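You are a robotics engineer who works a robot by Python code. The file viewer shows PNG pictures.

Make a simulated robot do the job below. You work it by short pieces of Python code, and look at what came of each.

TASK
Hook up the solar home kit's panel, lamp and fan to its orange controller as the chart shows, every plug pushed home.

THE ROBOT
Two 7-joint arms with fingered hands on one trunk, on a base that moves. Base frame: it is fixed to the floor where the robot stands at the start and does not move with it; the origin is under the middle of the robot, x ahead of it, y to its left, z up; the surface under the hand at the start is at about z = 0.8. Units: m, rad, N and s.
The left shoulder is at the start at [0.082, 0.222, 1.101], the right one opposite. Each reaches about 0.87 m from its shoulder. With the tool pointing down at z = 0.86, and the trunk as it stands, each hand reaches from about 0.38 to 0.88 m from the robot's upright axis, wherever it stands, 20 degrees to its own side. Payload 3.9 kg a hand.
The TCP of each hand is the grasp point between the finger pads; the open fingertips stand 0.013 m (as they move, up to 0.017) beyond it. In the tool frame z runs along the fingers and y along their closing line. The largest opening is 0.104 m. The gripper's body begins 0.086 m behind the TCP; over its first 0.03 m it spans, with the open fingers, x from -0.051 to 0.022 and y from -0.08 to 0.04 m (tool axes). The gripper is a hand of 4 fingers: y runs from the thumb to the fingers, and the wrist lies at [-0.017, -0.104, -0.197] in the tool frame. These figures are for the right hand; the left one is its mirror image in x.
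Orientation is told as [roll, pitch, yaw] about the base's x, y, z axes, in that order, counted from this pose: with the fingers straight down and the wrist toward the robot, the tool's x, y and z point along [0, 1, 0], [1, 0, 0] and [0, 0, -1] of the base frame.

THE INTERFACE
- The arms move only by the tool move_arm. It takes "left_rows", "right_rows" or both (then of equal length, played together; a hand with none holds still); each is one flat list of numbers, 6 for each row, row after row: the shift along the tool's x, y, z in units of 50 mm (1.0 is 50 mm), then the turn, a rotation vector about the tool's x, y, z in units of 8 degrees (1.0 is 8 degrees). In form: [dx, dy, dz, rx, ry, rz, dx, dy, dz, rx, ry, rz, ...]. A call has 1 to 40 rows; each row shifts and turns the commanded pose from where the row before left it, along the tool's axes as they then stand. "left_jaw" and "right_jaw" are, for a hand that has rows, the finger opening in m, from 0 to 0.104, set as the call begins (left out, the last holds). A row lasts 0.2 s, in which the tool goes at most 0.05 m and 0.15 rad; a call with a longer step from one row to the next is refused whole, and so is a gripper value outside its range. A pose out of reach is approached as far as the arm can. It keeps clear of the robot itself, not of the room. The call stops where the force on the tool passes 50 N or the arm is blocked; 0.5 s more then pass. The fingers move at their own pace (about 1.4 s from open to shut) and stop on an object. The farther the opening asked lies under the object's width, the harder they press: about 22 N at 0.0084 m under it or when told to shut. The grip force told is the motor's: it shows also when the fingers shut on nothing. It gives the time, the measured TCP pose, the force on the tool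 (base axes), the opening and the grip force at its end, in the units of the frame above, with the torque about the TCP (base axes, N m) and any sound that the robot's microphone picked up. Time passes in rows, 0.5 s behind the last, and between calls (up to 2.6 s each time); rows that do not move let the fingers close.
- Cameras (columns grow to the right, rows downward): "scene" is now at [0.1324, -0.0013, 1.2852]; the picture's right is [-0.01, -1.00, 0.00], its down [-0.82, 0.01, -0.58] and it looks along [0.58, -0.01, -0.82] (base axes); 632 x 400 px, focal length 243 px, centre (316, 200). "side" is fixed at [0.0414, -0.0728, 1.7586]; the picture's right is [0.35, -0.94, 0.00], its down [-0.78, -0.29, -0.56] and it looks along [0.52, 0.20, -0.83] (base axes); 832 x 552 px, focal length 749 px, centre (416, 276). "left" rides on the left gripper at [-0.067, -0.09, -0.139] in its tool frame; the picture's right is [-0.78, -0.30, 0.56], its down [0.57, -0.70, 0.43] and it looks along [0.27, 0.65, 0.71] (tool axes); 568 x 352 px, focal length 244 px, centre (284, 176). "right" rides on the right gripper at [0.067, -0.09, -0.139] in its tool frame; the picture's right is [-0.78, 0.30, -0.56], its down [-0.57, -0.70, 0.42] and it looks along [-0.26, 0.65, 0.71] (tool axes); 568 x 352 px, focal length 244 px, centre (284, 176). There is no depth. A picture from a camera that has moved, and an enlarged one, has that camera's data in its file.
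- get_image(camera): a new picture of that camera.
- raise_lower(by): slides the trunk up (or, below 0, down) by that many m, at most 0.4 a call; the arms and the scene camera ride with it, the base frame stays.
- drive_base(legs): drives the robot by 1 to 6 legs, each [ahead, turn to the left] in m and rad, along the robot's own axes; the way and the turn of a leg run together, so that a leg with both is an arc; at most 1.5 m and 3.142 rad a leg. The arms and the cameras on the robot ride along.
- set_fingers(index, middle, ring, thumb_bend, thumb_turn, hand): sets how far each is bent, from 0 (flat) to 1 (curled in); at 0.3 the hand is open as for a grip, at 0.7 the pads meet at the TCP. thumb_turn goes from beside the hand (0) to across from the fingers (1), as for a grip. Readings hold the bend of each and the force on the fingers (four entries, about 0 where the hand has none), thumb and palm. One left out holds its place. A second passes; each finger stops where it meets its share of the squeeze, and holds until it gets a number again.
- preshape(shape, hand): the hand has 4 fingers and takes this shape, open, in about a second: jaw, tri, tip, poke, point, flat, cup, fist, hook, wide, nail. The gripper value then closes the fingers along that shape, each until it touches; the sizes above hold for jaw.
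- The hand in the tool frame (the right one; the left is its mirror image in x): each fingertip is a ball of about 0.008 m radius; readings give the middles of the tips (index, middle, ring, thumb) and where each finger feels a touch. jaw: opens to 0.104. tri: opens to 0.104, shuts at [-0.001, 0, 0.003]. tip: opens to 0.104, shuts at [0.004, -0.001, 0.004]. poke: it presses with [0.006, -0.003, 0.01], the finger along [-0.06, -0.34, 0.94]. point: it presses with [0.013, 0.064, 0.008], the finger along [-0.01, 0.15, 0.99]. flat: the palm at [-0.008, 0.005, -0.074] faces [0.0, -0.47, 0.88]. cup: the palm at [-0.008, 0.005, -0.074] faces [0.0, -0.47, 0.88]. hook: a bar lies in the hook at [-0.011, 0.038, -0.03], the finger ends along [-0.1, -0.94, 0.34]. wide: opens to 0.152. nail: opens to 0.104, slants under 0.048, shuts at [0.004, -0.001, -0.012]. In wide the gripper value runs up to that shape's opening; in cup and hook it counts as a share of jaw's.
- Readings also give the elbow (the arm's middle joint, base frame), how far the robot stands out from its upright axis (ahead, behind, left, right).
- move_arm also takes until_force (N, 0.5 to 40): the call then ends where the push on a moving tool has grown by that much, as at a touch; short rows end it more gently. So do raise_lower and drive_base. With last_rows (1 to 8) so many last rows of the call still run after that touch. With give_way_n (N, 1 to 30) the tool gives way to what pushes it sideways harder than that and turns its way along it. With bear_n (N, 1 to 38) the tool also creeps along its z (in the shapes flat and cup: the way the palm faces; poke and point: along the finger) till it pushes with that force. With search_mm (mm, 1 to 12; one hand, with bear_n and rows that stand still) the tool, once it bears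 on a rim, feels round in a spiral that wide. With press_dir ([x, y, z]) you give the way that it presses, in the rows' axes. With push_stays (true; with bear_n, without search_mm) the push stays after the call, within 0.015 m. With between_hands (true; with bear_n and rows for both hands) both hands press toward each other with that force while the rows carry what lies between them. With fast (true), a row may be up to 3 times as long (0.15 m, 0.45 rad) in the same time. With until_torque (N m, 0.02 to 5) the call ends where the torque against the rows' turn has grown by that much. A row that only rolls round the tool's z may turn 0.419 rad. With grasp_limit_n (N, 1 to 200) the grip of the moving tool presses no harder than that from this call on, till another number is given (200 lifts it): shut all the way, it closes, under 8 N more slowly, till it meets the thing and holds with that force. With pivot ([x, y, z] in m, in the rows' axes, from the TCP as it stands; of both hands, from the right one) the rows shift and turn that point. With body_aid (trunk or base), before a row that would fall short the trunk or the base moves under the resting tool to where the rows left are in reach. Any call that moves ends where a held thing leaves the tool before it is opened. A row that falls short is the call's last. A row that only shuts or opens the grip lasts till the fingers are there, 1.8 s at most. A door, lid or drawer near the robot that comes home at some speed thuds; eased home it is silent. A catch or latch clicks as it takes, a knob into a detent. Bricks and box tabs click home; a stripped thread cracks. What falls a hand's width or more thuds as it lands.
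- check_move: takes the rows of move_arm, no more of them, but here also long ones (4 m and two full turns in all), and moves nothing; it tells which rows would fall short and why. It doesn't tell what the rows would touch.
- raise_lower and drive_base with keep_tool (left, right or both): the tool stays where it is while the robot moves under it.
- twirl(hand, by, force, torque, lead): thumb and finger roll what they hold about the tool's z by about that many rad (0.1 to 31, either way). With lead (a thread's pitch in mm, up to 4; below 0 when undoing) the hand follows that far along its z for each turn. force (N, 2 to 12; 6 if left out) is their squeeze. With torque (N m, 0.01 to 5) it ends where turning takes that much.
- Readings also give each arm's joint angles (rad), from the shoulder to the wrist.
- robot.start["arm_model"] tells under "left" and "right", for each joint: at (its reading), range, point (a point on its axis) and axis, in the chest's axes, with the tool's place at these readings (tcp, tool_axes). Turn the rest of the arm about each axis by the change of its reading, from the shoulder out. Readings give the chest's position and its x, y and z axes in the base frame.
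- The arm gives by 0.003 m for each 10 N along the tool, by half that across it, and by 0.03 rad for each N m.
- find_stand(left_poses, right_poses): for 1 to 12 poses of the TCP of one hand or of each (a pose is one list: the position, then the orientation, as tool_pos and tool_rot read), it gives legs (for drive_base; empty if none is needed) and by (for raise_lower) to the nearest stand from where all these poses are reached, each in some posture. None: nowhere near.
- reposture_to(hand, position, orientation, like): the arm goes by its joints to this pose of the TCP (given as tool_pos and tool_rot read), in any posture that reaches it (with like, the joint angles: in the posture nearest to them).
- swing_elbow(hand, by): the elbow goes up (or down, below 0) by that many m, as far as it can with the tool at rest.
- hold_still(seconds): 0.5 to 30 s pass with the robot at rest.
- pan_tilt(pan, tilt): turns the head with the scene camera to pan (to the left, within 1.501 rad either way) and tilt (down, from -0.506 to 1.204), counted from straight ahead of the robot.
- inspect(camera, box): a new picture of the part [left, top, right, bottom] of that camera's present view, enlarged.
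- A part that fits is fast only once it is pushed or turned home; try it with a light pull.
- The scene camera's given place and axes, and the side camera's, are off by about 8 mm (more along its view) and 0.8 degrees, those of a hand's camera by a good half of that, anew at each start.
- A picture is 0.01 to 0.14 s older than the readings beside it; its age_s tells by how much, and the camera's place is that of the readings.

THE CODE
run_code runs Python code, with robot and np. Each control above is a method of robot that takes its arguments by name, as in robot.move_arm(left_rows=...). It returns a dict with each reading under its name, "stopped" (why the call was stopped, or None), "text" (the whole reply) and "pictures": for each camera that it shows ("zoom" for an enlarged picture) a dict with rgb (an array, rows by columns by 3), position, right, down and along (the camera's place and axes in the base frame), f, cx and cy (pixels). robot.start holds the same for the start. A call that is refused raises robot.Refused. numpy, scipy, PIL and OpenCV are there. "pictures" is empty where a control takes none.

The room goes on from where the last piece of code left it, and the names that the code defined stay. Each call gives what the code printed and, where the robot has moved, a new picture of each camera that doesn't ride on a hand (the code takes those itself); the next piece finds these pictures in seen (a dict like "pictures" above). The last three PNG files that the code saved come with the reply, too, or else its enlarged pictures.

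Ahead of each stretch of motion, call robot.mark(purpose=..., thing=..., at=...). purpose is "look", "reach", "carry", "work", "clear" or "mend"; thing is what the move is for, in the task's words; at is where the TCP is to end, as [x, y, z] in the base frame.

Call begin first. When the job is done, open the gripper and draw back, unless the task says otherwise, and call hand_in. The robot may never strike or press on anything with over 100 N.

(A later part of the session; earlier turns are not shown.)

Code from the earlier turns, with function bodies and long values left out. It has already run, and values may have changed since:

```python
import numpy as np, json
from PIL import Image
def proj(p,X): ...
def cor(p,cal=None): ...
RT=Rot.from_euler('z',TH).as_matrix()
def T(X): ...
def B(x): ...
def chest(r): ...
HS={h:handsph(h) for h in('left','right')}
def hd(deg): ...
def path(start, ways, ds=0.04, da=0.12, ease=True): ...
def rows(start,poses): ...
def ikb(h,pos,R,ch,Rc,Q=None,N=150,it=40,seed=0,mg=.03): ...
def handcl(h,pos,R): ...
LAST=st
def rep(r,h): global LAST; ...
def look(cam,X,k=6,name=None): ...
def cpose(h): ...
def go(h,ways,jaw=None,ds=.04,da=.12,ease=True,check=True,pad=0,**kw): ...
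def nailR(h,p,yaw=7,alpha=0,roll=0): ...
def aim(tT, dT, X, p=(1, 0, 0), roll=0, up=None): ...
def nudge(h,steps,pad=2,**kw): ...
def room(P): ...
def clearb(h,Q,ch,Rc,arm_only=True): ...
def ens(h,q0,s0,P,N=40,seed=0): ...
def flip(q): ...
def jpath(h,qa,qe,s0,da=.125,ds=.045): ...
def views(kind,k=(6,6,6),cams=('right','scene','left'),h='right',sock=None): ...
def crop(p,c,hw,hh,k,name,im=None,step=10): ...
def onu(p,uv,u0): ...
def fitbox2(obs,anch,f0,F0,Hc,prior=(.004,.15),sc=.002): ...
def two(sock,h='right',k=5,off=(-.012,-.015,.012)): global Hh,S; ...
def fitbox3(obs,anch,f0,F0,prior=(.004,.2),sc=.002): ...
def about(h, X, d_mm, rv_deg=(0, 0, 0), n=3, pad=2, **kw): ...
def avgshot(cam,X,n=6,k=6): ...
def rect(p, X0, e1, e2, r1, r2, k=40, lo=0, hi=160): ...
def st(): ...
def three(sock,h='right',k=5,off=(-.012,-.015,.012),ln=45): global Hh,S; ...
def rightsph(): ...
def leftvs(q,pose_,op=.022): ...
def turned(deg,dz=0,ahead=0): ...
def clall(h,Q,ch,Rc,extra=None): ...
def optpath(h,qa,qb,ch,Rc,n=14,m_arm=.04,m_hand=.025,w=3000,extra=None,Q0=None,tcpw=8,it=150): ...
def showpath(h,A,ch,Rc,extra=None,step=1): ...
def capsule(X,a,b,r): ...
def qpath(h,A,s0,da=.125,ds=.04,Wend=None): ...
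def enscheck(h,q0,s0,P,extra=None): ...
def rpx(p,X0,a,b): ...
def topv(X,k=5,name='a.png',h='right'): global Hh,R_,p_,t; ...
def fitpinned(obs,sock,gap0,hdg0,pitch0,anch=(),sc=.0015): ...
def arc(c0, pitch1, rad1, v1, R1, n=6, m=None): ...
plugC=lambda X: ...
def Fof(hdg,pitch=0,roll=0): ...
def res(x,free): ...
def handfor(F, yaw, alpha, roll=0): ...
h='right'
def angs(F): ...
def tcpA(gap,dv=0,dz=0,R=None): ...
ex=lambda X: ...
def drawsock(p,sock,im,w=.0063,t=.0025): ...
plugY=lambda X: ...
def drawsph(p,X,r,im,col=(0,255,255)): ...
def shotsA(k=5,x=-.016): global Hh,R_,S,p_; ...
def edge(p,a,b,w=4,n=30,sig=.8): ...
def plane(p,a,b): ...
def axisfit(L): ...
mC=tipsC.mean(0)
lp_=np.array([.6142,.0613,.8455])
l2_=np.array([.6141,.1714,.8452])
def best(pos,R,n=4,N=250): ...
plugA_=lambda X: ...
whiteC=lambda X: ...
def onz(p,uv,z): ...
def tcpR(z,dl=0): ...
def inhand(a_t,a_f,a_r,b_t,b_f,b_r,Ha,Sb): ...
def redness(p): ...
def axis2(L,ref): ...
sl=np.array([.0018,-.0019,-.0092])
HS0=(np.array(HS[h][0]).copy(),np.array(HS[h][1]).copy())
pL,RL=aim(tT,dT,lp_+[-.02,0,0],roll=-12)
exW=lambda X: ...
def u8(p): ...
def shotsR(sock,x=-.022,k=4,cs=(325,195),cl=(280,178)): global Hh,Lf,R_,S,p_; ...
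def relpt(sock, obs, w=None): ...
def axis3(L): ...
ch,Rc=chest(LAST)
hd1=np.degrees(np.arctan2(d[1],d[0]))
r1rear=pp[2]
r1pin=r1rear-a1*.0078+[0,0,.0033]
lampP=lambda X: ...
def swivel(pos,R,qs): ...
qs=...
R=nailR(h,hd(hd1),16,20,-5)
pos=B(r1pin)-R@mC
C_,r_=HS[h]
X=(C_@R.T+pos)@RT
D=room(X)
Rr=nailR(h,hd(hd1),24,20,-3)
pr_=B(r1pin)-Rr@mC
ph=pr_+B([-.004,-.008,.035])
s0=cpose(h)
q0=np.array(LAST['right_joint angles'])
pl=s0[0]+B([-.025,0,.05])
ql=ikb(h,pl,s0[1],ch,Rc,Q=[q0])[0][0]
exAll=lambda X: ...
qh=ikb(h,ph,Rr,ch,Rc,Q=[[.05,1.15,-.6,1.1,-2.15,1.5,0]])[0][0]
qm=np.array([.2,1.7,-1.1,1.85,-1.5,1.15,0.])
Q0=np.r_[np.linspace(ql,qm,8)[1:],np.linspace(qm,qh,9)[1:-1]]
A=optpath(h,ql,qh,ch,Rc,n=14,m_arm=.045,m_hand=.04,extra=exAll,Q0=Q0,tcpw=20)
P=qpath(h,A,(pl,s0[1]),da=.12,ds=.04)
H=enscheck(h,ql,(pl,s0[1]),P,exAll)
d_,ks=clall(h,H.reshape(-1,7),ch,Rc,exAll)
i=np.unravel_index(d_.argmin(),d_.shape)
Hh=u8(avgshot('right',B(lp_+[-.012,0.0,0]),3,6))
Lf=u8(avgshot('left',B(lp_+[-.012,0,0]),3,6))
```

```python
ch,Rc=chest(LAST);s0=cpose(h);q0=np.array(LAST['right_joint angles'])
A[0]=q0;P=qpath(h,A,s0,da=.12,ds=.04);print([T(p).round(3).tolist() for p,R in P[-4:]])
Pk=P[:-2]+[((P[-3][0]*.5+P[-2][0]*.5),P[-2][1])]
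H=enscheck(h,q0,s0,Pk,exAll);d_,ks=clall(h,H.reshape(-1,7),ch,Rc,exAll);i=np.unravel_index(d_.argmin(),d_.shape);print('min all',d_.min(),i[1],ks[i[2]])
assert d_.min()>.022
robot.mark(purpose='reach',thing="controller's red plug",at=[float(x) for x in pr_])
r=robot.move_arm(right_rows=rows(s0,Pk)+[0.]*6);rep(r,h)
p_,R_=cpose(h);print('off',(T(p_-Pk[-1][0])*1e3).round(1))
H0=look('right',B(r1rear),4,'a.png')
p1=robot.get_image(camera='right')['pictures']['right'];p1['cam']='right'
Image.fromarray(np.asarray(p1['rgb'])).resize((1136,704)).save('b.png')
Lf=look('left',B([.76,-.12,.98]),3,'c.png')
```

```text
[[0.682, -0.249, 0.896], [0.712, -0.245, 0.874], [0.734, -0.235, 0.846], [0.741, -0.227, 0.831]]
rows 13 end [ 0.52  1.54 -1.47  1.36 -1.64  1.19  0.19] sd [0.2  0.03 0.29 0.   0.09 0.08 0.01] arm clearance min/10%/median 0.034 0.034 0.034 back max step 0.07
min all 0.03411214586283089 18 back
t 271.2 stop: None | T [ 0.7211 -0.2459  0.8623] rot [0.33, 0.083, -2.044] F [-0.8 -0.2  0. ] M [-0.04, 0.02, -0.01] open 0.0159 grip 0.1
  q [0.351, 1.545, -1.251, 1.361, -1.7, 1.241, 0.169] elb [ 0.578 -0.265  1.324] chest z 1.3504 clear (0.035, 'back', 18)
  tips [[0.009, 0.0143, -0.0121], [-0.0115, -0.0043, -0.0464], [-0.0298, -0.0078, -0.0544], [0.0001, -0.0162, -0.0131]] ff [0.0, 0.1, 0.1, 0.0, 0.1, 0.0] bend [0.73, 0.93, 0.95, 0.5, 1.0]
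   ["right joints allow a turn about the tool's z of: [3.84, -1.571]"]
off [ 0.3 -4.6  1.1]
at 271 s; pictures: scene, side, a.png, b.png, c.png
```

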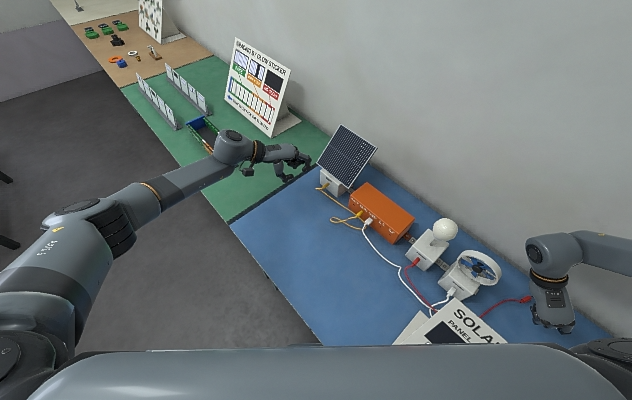

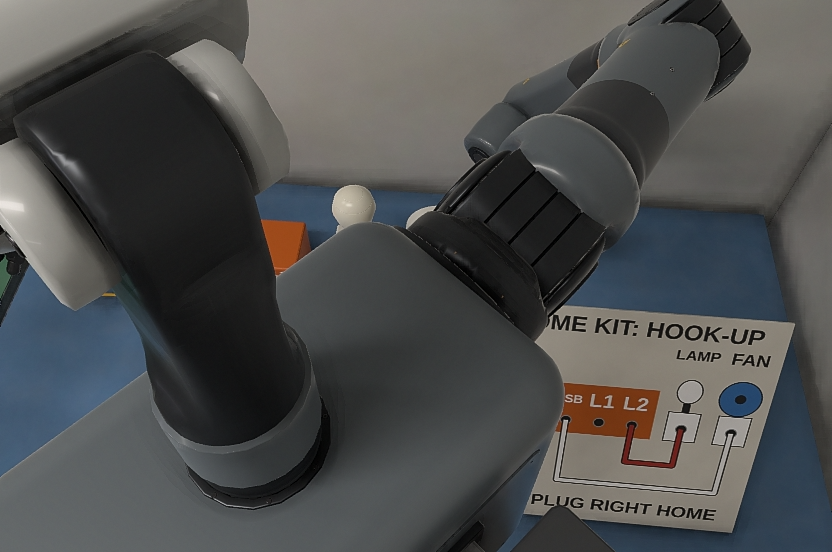

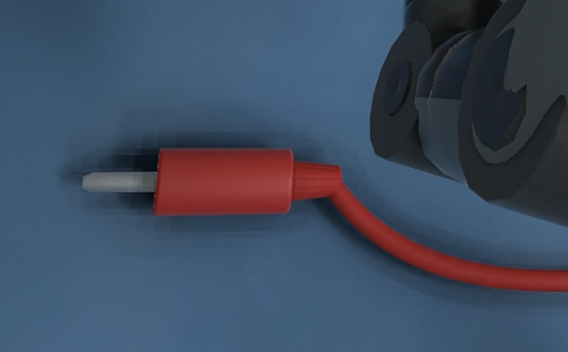

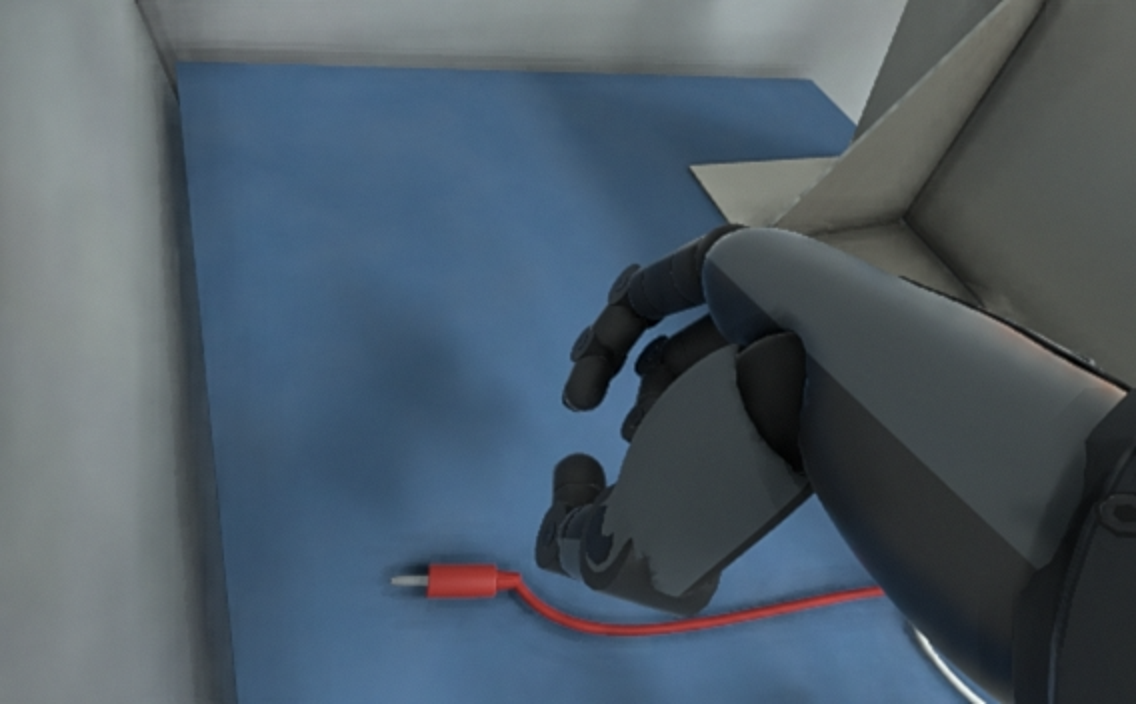

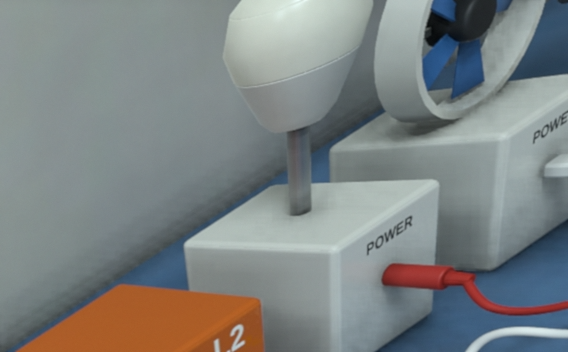

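```python
pp=[onz(H0,uv,.806) for uv in[(83,182),(157,182),(293,181),(341,181)]];print(np.round(pp,4),np.linalg.norm(np.diff(pp,axis=0),axis=1))
d=pp[0]-pp[3];hd1=np.degrees(np.arctan2(d[1],d[0]));print(hd1)
print('table edge',[onz(p1,uv,.8).round(3) for uv in[(91,60),(104,200),(117,340)]])
print('cable',[onz(H0,uv,z).round(4) for uv,z in[((352,205),.806),((385,238),.804),((440,264),.802),((540,280),.802)]])
a1=d/np.linalg.norm(d);r1rear=pp[2];r1pin=r1rear-a1*.008
Rr=nailR(h,hd(hd1),25,20,-3.5)
def tcpR(z,dl=0): return B([r1pin[0],r1pin[1],z])-Rr@mC+B(np.array([-a1[1],a1[0],0])*dl)
s0=cpose(h);q0=np.array(LAST['right_joint angles']);ch,Rc=chest(LAST)
W=[(tcpR(.845)+B([-.003,-.003,0]),Rr),(tcpR(.826),Rr)];P=path(s0,W,.02,.08)
H=enscheck(h,q0,s0,P+[(tcpR(.809),Rr)],exAll);d_,ks=clall(h,H.reshape(-1,7),ch,Rc,exAll);print({k:round(float(d_[:,:,i].min()),3) for i,k in enumerate(ks) if d_[:,:,i].min()<.05})
```

```text
[[ 0.7905 -0.2324  0.806 ]
 [ 0.7778 -0.2274  0.806 ]
 [ 0.7531 -0.2178  0.806 ]
 [ 0.7441 -0.2142  0.806 ]] [0.0137 0.0264 0.0097]
-21.463984564447568
table edge [array([ 0.844, -0.522,  0.8  ]), array([ 0.844, -0.331,  0.8  ]), array([ 0.845, -0.222,  0.8  ])]
cable [array([ 0.7436, -0.2092,  0.806 ]), array([ 0.739 , -0.2012,  0.804 ]), array([ 0.7298, -0.1925,  0.802 ]), array([ 0.7112, -0.1816,  0.802 ])]
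rows 7 end [ 0.44  1.26 -1.32  1.01 -1.71  1.23  0.13] sd [0.07 0.01 0.13 0.   0.07 0.04 0.01] arm clearance min/10%/median 0.013 0.013 0.013 back max step 0.04
{'table': -0.0, 'back': 0.013, 'fan': 0.029, 'ring': 0.023}
at 271 s; pictures: none, as the robot has not moved
```

```python
Rr=nailR(h,hd(hd1),25,21,-2.5)
W=[(tcpR(.845)+B([-.003,-.003,0]),Rr),(tcpR(.826),Rr)];P=path(s0,W,.02,.08)
H=enscheck(h,q0,s0,P+[(tcpR(.809),Rr)],exAll);d_,ks=clall(h,H.reshape(-1,7),ch,Rc,exAll);print({k:round(float(d_[:,:,i].min()),3) for i,k in enumerate(ks) if d_[:,:,i].min()<.05})
assert d_[:,:19].min()>.015
r=go(h,W,ds=.02,da=.08,check=False,pad=1,until_force=5)
p_,R_=cpose(h);t=np.array(LAST['right_fingertips'])[[0,3]]
H1=look('right',B(r1rear),4,'a.png');S=look('scene',B([.78,-.14,.98]),3,'b.png')
```

```text
rows 7 end [ 0.43  1.27 -1.32  1.03 -1.72  1.21  0.15] sd [0.07 0.01 0.13 0.   0.07 0.04 0.01] arm clearance min/10%/median 0.016 0.016 0.016 back max step 0.04
{'table': -0.001, 'back': 0.016, 'fan': 0.029, 'ring': 0.019}
t 274.2 stop: None | T [ 0.7427 -0.2134  0.8139] rot [0.345, 0.112, -2.077] F [-0.6  0.2 -0.1] M [0.0, -0.01, -0.01] open 0.0159 grip 0.1
  q [0.4, 1.328, -1.25, 1.114, -1.738, 1.248, 0.173] elb [ 0.583 -0.239  1.272] chest z 1.3504 clear (0.017, 'table', 49)
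  tips [[0.009, 0.0143, -0.0121], [-0.0115, -0.0043, -0.0464], [-0.0298, -0.0078, -0.0544], [0.0001, -0.0162, -0.0131]] ff [0.0, 0.0, 0.1, 0.0, 0.0, 0.1] bend [0.73, 0.93, 0.95, 0.5, 1.0]
   ["right joints allow a turn about the tool's z of: [4.014, -1.745]"]
  cpose [ 0.7429 -0.2129  0.8126] off mm [-1.7  3.3 -0.4] deg [ 0.18  0.13 -0.16]
at 274 s; pictures: scene, side, a.png, b.png
```

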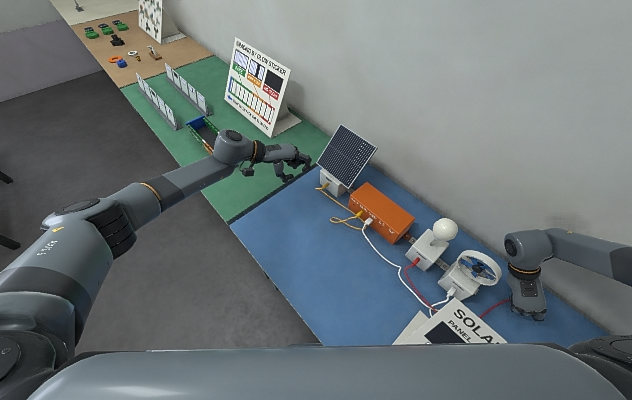

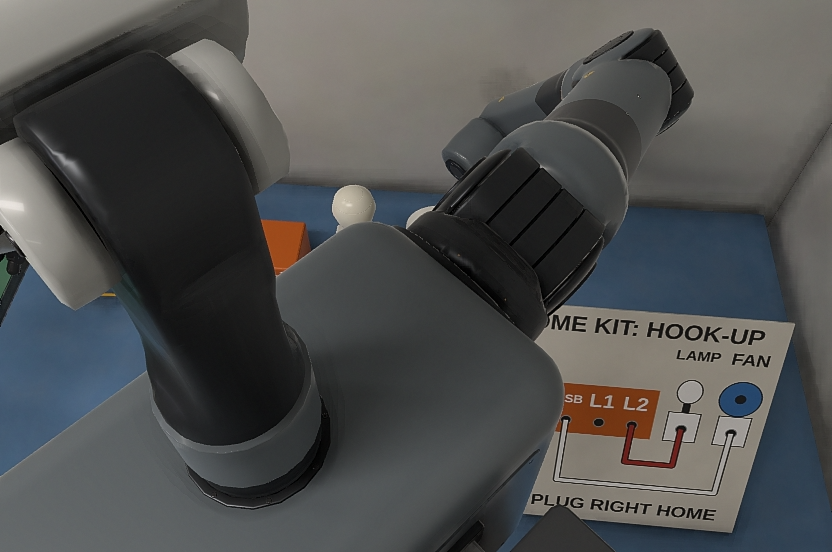

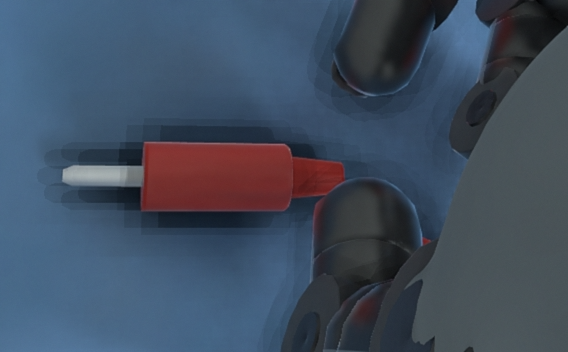

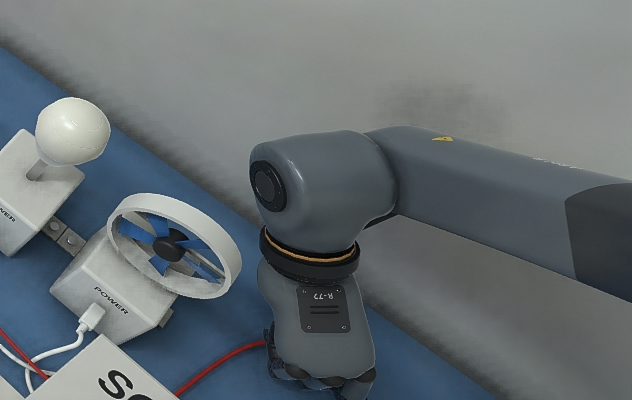

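```python
pp=[onz(H1,uv,.806) for uv in[(62,176),(143,177),(293,178),(344,177)]];print(np.round(pp,4),np.linalg.norm(np.diff(pp,axis=0),axis=1))
d=pp[0]-pp[3];a1=d/np.linalg.norm(d);print(np.degrees(np.arctan2(d[1],d[0])))
pt=np.array(H1['position'])-R_@np.array([.067,-.09,-.139]);print('tcp from picture',T(pt),T(p_))
mid=T(pt+R_@mC);tgt=pp[2]-a1*.008+np.array([-a1[1],a1[0],0])*.001;dm=(tgt-mid)*1e3;print('shift',dm.round(1))
assert np.hypot(dm[0],dm[1])<6
r=nudge(h,[[dm[0]*.7,dm[1]*.7,-4],[dm[0],dm[1],-8],[dm[0],dm[1],-12],[dm[0],dm[1],-15],[dm[0],dm[1],-18],[dm[0],dm[1],-20.5]],pad=0,until_force=2.5);print(r.get('right_touch'))
p_,R_=cpose(h);t=np.array(LAST['right_fingertips'])[[0,3]];print('tips',[T(p_+R_@x) for x in t],'mid closed',T(p_+R_@mC))
H2=look('right',B(r1rear),4,'a.png')
```

```text
[[ 0.7894 -0.2317  0.806 ]
 [ 0.7766 -0.2266  0.806 ]
 [ 0.7516 -0.217   0.806 ]
 [ 0.7425 -0.2137  0.806 ]] [0.0137 0.0268 0.0096]
-20.92971539739772
tcp from picture [ 0.7426 -0.2131  0.8125] [ 0.7429 -0.2129  0.8126]
shift [  0.7  -1.3 -19.6]
t 276.1 stop: stopped in row 6 (right hand): the force on the tool changed by as much as was asked; the commanded pose now lies on the row's line, as far along as the tool got | T [ 0.7438 -0.2173  0.7964] rot [0.345, 0.112, -2.077] F [0.6 0.2 0.2] M [-0.01, 0.05, 0.0] open 0.016 grip 0.0
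  q [0.396, 1.272, -1.255, 1.037, -1.745, 1.225, 0.148] elb [ 0.581 -0.23   1.254] chest z 1.3504 clear (-0.001, 'table', 49)
  tips [[0.009, 0.0143, -0.0121], [-0.0115, -0.0043, -0.0464], [-0.0298, -0.0078, -0.0544], [0.0001, -0.0162, -0.0131]] ff [0.4, 0.1, 0.0, 0.1, 0.0, 0.0] bend [0.73, 0.93, 0.95, 0.5, 1.0]
   ["right joints allow a turn about the tool's z of: [4.014, -1.745]", "stopped in row 6 (right hand): the force on the tool changed by as much as was asked; the commanded pose now lies on the row's line, as far along as the tool got"]
  moved mm [  1.2  -2.8 -17.3]
[[0.0043, 0.0179, -0.0052], None, None, None]
tips [array([ 0.736 , -0.2299,  0.808 ]), array([ 0.7515, -0.2022,  0.8093])] mid closed [ 0.7453 -0.2145  0.8083]
at 276 s; pictures: scene, side, a.png
```

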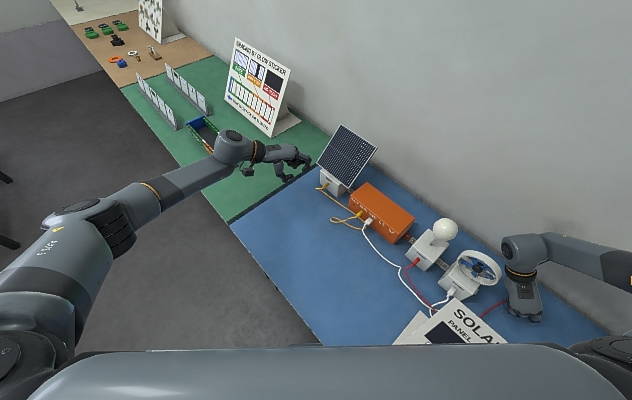

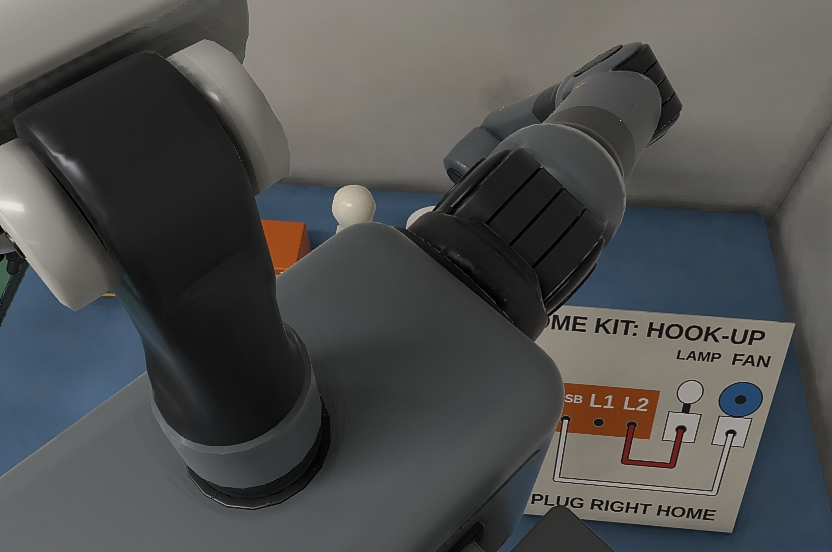

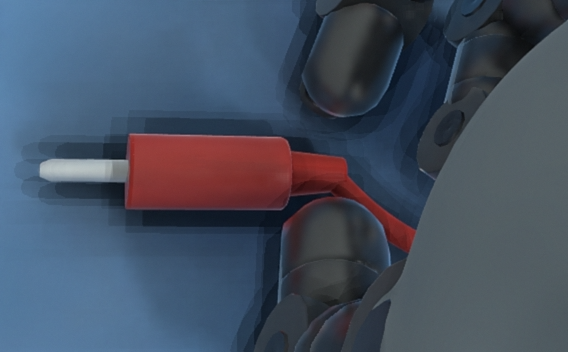

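```python
r=robot.move_arm(right_rows=[0.]*6*4,right_jaw=0.0,grasp_limit_n=5,bear_n=2.5);rep(r,h);print(r.get('right_touch'))
p_,R_=cpose(h);t=np.array(LAST['right_fingertips'])[[0,3]];print('tips',[T(p_+R_@x) for x in t])
H2=look('right',B(r1rear),4,'a.png')
```

```text
t 278.2 stop: None | T [ 0.7441 -0.216   0.7957] rot [0.35, 0.113, -2.076] F [ 1.  -1.1  2.8] M [0.0, 0.02, -0.01] open 0.0028 grip 3.8
  q [0.394, 1.271, -1.255, 1.033, -1.745, 1.223, 0.148] elb [ 0.581 -0.23   1.254] chest z 1.3504 clear (-0.001, 'table', 49)
  tips [[0.0082, 0.006, -0.0117], [-0.0116, -0.0039, -0.0532], [-0.03, -0.0065, -0.0605], [0.0004, -0.0106, -0.0138]] ff [2.7, 0.1, 0.0, 0.0, 4.7, 0.0] bend [0.76, 0.98, 0.99, 0.5, 1.0]
   ["right joints allow a turn about the tool's z of: [4.014, -1.745]"]
[[0.0052, 0.001, -0.0109], None, None, [-0.0011, -0.0048, -0.007]]
tips [array([ 0.7415, -0.2237,  0.8077]), array([ 0.7475, -0.2063,  0.8089])]
at 278 s; pictures: scene, side, a.png
```

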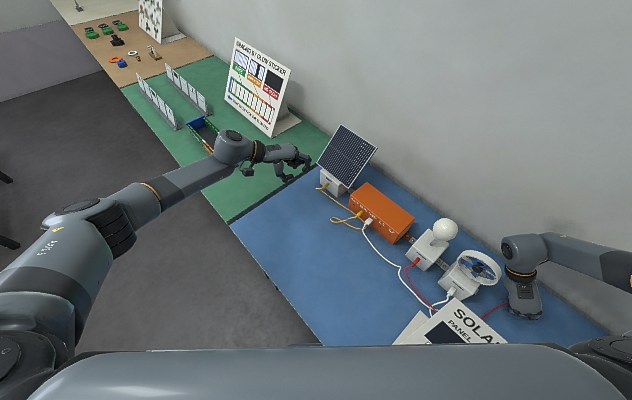

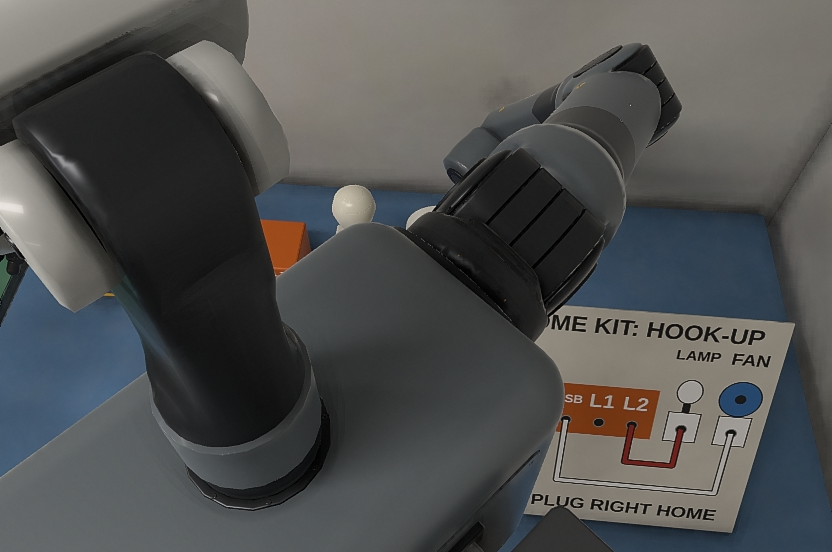

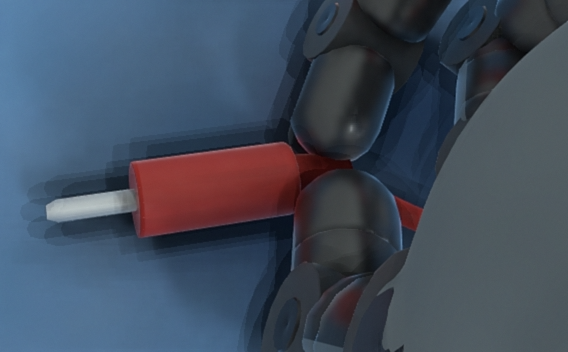

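```python
robot.mark(purpose='carry',thing="controller's red plug",at=[float(x) for x in B(l2_+[-.06,0,-.012])])
r=nudge(h,[[0,0,0],[0,0,0],[0,0,2],[0,0,7],[-1,-1,15],[-4,-4,25],[-8,-9,37]],pad=2,right_jaw=0.0,grasp_limit_n=10);print(r.get('right_touch'))
p_,R_=cpose(h)
H3=look('right',p_+R_@(mC+[.018,-.012,.008]),4,'a.png');S=look('scene',B([.65,-.12,.82]),2.5,'b.png')
```

```text
t 280.5 stop: None | T [ 0.7358 -0.2251  0.8326] rot [0.347, 0.112, -2.078] F [-0.1 -0.7 -0.7] M [-0.01, -0.04, 0.04] open 0.0002 grip 4.8
  q [0.375, 1.417, -1.244, 1.22, -1.724, 1.241, 0.194] elb [ 0.583 -0.252  1.294] chest z 1.3504 clear (0.023, 'ring', 16)
  tips [[0.0084, 0.0054, -0.0124], [-0.011, -0.0023, -0.055], [-0.0295, -0.0058, -0.062], [-0.0007, -0.0113, -0.013]] ff [3.0, 0.0, 0.1, 0.0, 2.5, 0.0] bend [0.76, 1.0, 1.0, 0.5, 1.0]
   ["right joints allow a turn about the tool's z of: [4.014, -1.745]"]
  moved mm [-9.4 -8.9 38.1]
[[0.0033, 0.0014, -0.0113], None, None, [0.0041, -0.0062, -0.0092]]
at 280 s; pictures: scene, side, a.png, b.png
```

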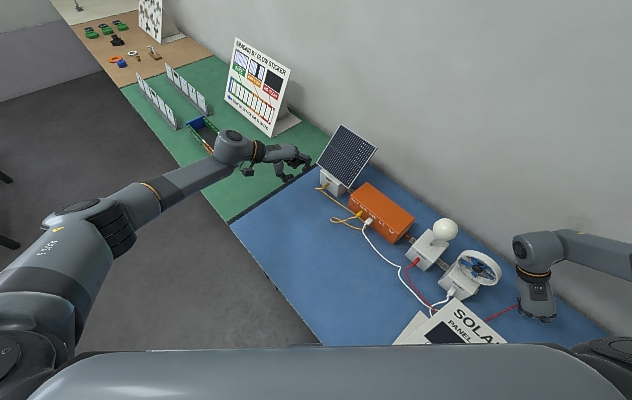

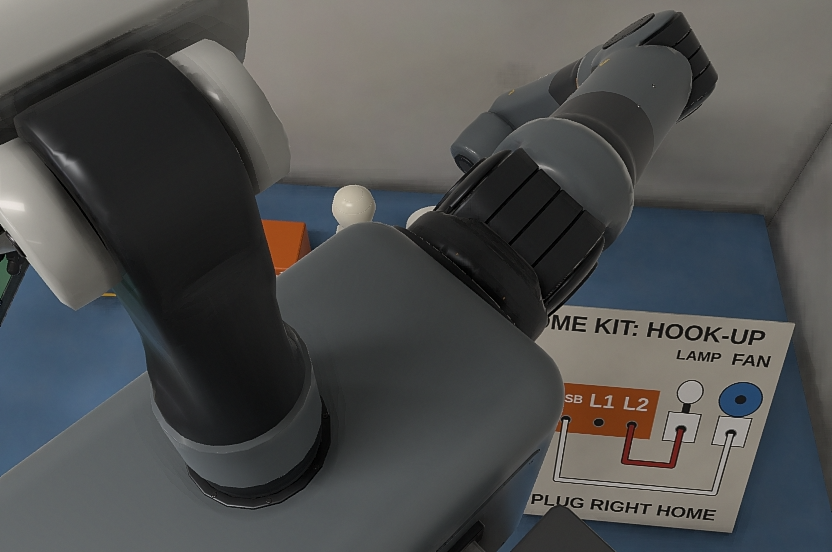

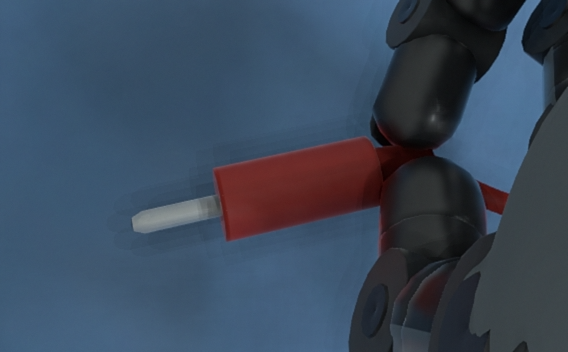

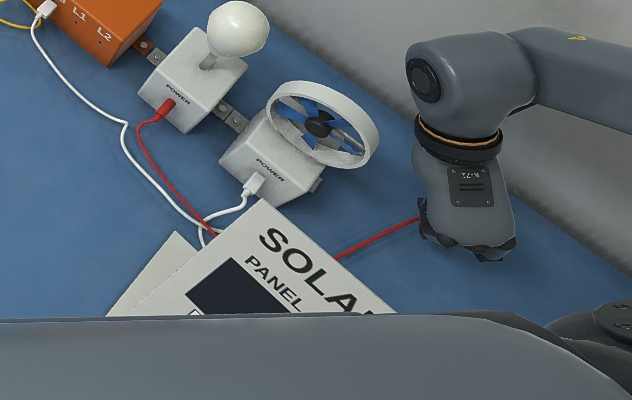

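```python
dT=RL.T@B([np.cos(np.radians(3)),.007,-np.sin(np.radians(3))]);dT/=np.linalg.norm(dT);tT=sl+dT*.048;print(dT,tT,proj(cor(H3),p_+R_@tT))
HS[h]=(np.r_[HS0[0],[tT-dT*.003,tT-dT*.02]],np.r_[HS0[1],[.003,.006]])
ch,Rc=chest(LAST);s0=cpose(h);q0=np.array(LAST['right_joint angles'])
for ro in(4,0,-4):
    pos,R=aim(tT,dT,l2_+[.0155,0,0],roll=ro);C_,r_=HS0;X=(C_@R.T+pos)@RT;print(ro,round((room(X)['ctrl']-r_).min(),4),swivel(pos,R,[[.8,.6,-1.3,1.,-2,1.7,.7],[1.1,.6,-1.7,1.,-1.6,1.5,.7]]))
pL2,RL2=aim(tT,dT,l2_+[-.02,0,0],roll=0)
pv=pL2+B([-.006,-.03,.055]);qv=ikb(h,pv,RL2,ch,Rc,Q=[[1.0,.7,-1.5,1.3,-1.8,1.6,.9]])[0][0];print(qv.round(2))
Q0=np.r_[A[-2:0:-1],np.linspace(A[0],qv,3)[:-1]][np.linspace(0,15,16).astype(int)]
A2=optpath(h,q0,qv,ch,Rc,n=16,m_arm=.045,m_hand=.04,extra=exAll,Q0=Q0,tcpw=20);showpath(h,A2,ch,Rc,exAll,1)
P=qpath(h,A2,s0,da=.11,ds=.035)
P2=P[:-1]+path(P[-2],[(pv,RL2),(pL2,RL2)],.025,.1)
H=enscheck(h,q0,s0,P2,exAll);d_,ks=clall(h,H.reshape(-1,7),ch,Rc,exAll);print({k:round(float(d_[:,:,i].min()),3) for i,k in enumerate(ks) if d_[:,:,i].min()<.05})
```

```text
[ 0.7224 -0.5634  0.4009] [ 0.0365 -0.0289  0.01  ] [134.8572 227.1203]
4 0.0087 q3 -1.23 0.075 bulb | q3 -1.68 0.100 bulb
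0 0.0071 q3 -1.24 0.078 bulb | q3 -1.69 0.104 bulb
-4 0.0057 q3 -1.26 0.082 bulb | q3 -1.70 0.104 ctrl
[ 0.97  0.84 -1.47  1.49 -1.77  1.56  0.94]
0 [ 0.735 -0.226  0.833] [ 0.38  1.42 -1.24  1.22 -1.72  1.24  0.19] arm 0.023 ring hand 0.026 ring
1 [ 0.711 -0.243  0.861] [ 0.34  1.56 -1.26  1.38 -1.64  1.22  0.21] arm 0.040 back hand 0.038 ring
2 [ 0.686 -0.246  0.875] [ 0.35  1.62 -1.29  1.48 -1.62  1.25  0.24] arm 0.045 ring hand 0.039 ring
3 [ 0.657 -0.246  0.887] [ 0.36  1.66 -1.32  1.57 -1.61  1.28  0.28] arm 0.047 ring hand 0.039 ring
4 [ 0.627 -0.242  0.898] [ 0.38  1.69 -1.34  1.67 -1.61  1.31  0.32] arm 0.051 ring hand 0.038 ring
5 [ 0.598 -0.227  0.906] [ 0.41  1.69 -1.36  1.76 -1.6   1.35  0.36] arm 0.053 ring hand 0.039 ring
6 [ 0.574 -0.204  0.91 ] [ 0.44  1.66 -1.38  1.82 -1.6   1.4   0.41] arm 0.052 ring hand 0.039 ring
7 [ 0.554 -0.174  0.912] [ 0.49  1.61 -1.38  1.85 -1.6   1.45  0.47] arm 0.045 ring hand 0.038 ring
8 [ 0.551 -0.141  0.916] [ 0.55  1.56 -1.38  1.86 -1.59  1.48  0.53] arm 0.050 ring hand 0.040 ring
9 [ 0.551 -0.108  0.921] [ 0.61  1.5  -1.38  1.86 -1.59  1.52  0.58] arm 0.052 bulb hand 0.039 fan
10 [ 0.552 -0.072  0.924] [ 0.67  1.44 -1.38  1.84 -1.59  1.54  0.63] arm 0.045 bulb hand 0.039 fan
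11 [ 0.552 -0.037  0.923] [ 0.72  1.36 -1.39  1.82 -1.6   1.55  0.68] arm 0.044 bulb hand 0.039 chart
12 [ 0.547 -0.006  0.919] [ 0.77  1.27 -1.4   1.78 -1.62  1.56  0.73] arm 0.049 bulb hand 0.040 fan
13 [0.542 0.025 0.915] [ 0.82  1.19 -1.41  1.74 -1.64  1.57  0.77] arm 0.063 bulb hand 0.040 lamp
14 [0.539 0.055 0.91 ] [ 0.86  1.1  -1.43  1.69 -1.67  1.58  0.82] arm 0.083 bulb hand 0.040 lamp
15 [0.536 0.085 0.905] [ 0.9   1.01 -1.44  1.63 -1.7   1.58  0.86] arm 0.101 bulb hand 0.039 lamp
16 [0.537 0.114 0.898] [ 0.94  0.92 -1.46  1.57 -1.73  1.57  0.9 ] arm 0.112 bulb hand 0.039 lamp
17 [0.541 0.141 0.891] [ 0.97  0.84 -1.47  1.49 -1.77  1.56  0.94] arm 0.120 bulb hand 0.033 ctrl
rows 22 end [ 0.97  0.65 -1.55  1.2  -1.76  1.47  0.85] sd [0.12 0.01 0.2  0.01 0.16 0.1  0.02] arm clearance min/10%/median 0.026 0.026 0.026 ring max step 0.07
{'table': 0.036, 'back': 0.027, 'chart': 0.038, 'ctrl': 0.02, 'lamp': 0.038, 'fan': 0.037, 'bulb': 0.041, 'stem': 0.05, 'ring': 0.026, 'plugA': 0.038}
at 280 s; pictures: none, as the robot has not moved
```

```python
vs=np.array([T(p)[1] for p,R in P2]);k=int(np.argmin(abs(vs+.0)))+1;print(k,len(P2))
assert d_[:,:51].min()>.02
r=robot.move_arm(right_rows=rows(s0,P2[:k]),right_jaw=0.0,grasp_limit_n=11);rep(r,h);print(r.get('right_touch'))
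p_,R_=cpose(h)
H5=look('right',p_+R_@(mC+[.018,-.012,.008]),4,'a.png');S5=look('scene',B([.58,-.05,.82]),2.5,'b.png')
p1=robot.get_image(camera='right')['pictures']['right'];p1['cam']='right'
Image.fromarray(np.asarray(p1['rgb'])).resize((1136,704)).save('c.png')
```

```text
12 22
t 283.4 stop: None | T [ 0.5468 -0.0138  0.9148] rot [0.209, 0.026, -1.993] F [ 0.   0.  -0.1] M [0.0, -0.02, -0.03] open 0.0 grip 4.6
  q [0.564, 1.255, -1.157, 1.785, -1.719, 1.656, 0.716] elb [ 0.6   -0.199  1.271] chest z 1.3513 clear (0.036, 'fan', 51)
  tips [[0.0084, 0.0054, -0.0124], [-0.0106, -0.0016, -0.0552], [-0.0294, -0.0051, -0.0627], [-0.0007, -0.0113, -0.013]] ff [4.1, 0.0, 0.0, 0.0, 4.1, 0.0] bend [0.76, 1.0, 1.0, 0.51, 1.0]
   ["right joints allow a turn about the tool's z of: [2.094, -2.618]"]
[[0.0032, 0.0007, -0.0105], None, None, [0.004, -0.0061, -0.0084]]
at 283 s; pictures: scene, side, a.png, b.png, c.png
```

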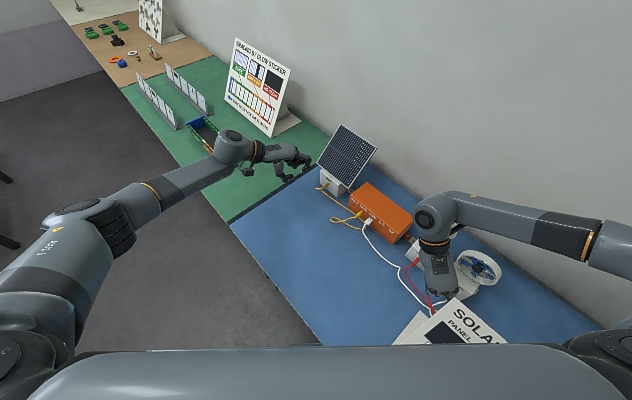

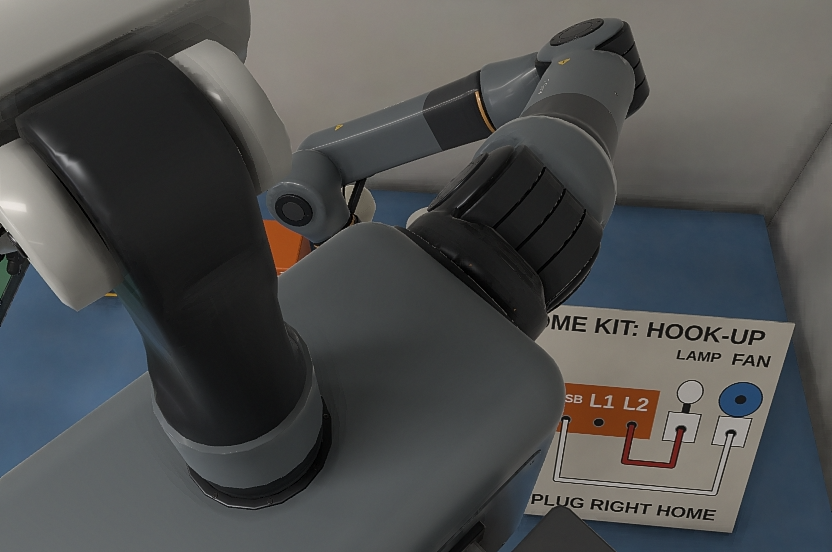

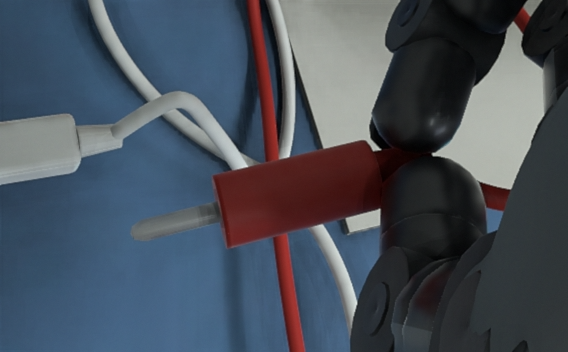

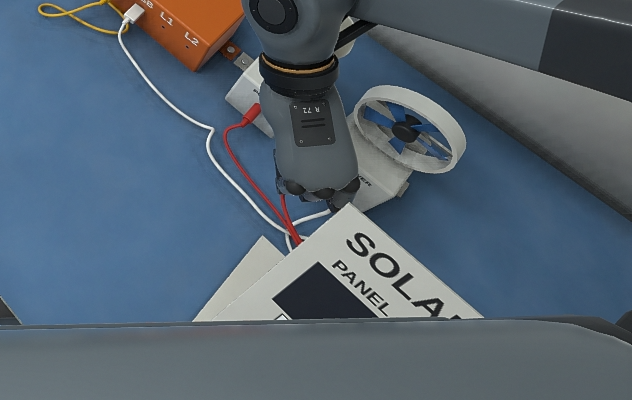

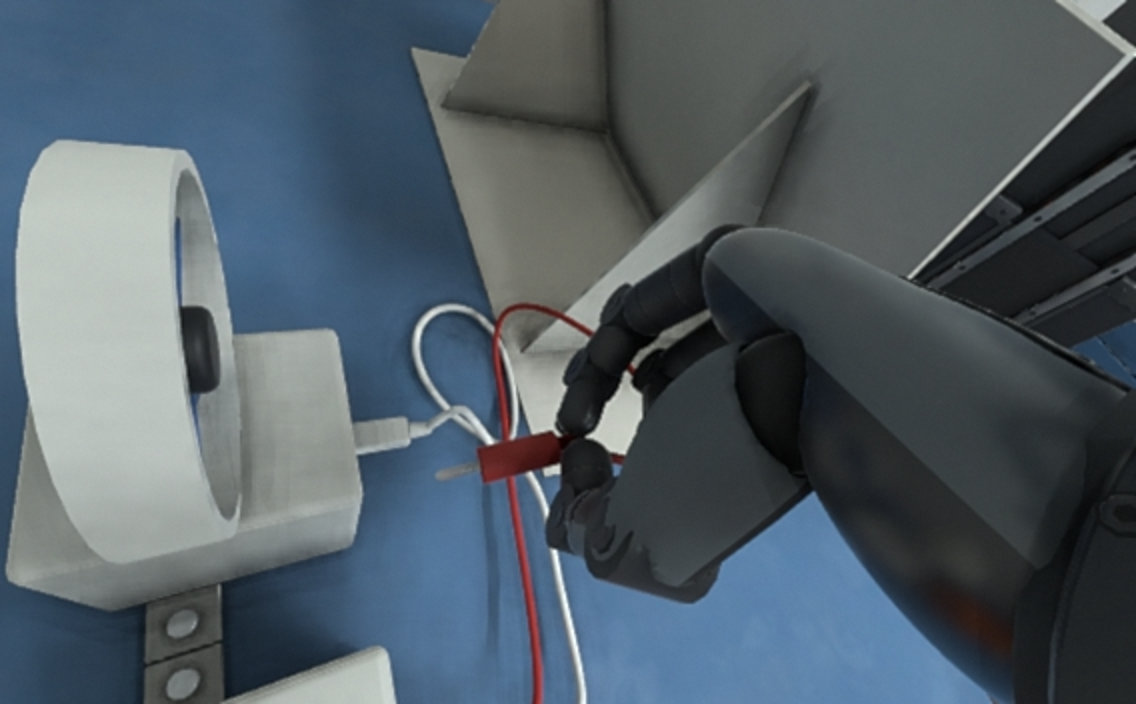

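```python
ch,Rc=chest(LAST);s0=cpose(h);q0=np.array(LAST['right_joint angles'])
P3=P2[k:];H=enscheck(h,q0,s0,P3,exAll);d_,ks=clall(h,H.reshape(-1,7),ch,Rc,exAll);print({k:round(float(d_[:,:,i].min()),3) for i,k in enumerate(ks) if d_[:,:,i].min()<.05})
assert d_[:,:51].min()>.02
r=robot.move_arm(right_rows=rows(s0,P3)+[0.]*6);rep(r,h);print(r.get('right_touch'))
p_,R_=cpose(h);print('off',(T(p_-pL2)*1e3).round(1))
shotsR(l2_)
```

```text
rows 10 end [ 0.95  0.66 -1.51  1.2  -1.79  1.48  0.85] sd [0.1  0.01 0.16 0.01 0.13 0.08 0.02] arm clearance min/10%/median 0.051 0.051 0.051 bulb max step 0.09
{'table': 0.036, 'ctrl': 0.02, 'lamp': 0.038, 'fan': 0.044, 'bulb': 0.043, 'ring': 0.049, 'plugA': 0.038}
t 285.8 stop: None | T [0.5496 0.1731 0.8398] rot [0.333, 0.245, -1.91] F [-1.   0.1 -0.7] M [-0.01, 0.04, -0.03] open 0.0 grip 4.7
  q [0.798, 0.641, -1.251, 1.215, -1.997, 1.625, 0.801] elb [ 0.567 -0.037  1.196] chest z 1.3497 clear (0.019, 'ctrl', 51)
  tips [[0.0084, 0.0054, -0.0124], [-0.0106, -0.0016, -0.0552], [-0.0294, -0.0051, -0.0627], [-0.0008, -0.0108, -0.0136]] ff [4.1, 0.0, 0.1, 0.1, 4.1, 0.0] bend [0.76, 1.0, 1.0, 0.51, 1.0]
   ["right joints allow a turn about the tool's z of: [2.443, -3.142]"]
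[[0.0037, -0.0002, -0.0097], None, None, [0.0035, -0.0065, -0.0082]]
off [1.9 1.1 3.2]
a.png origin 0 0 k 2
b.png origin 271 160 k 10
c.png origin 194 121 k 6
at 286 s; pictures: scene, side, a.png, b.png, c.png
```

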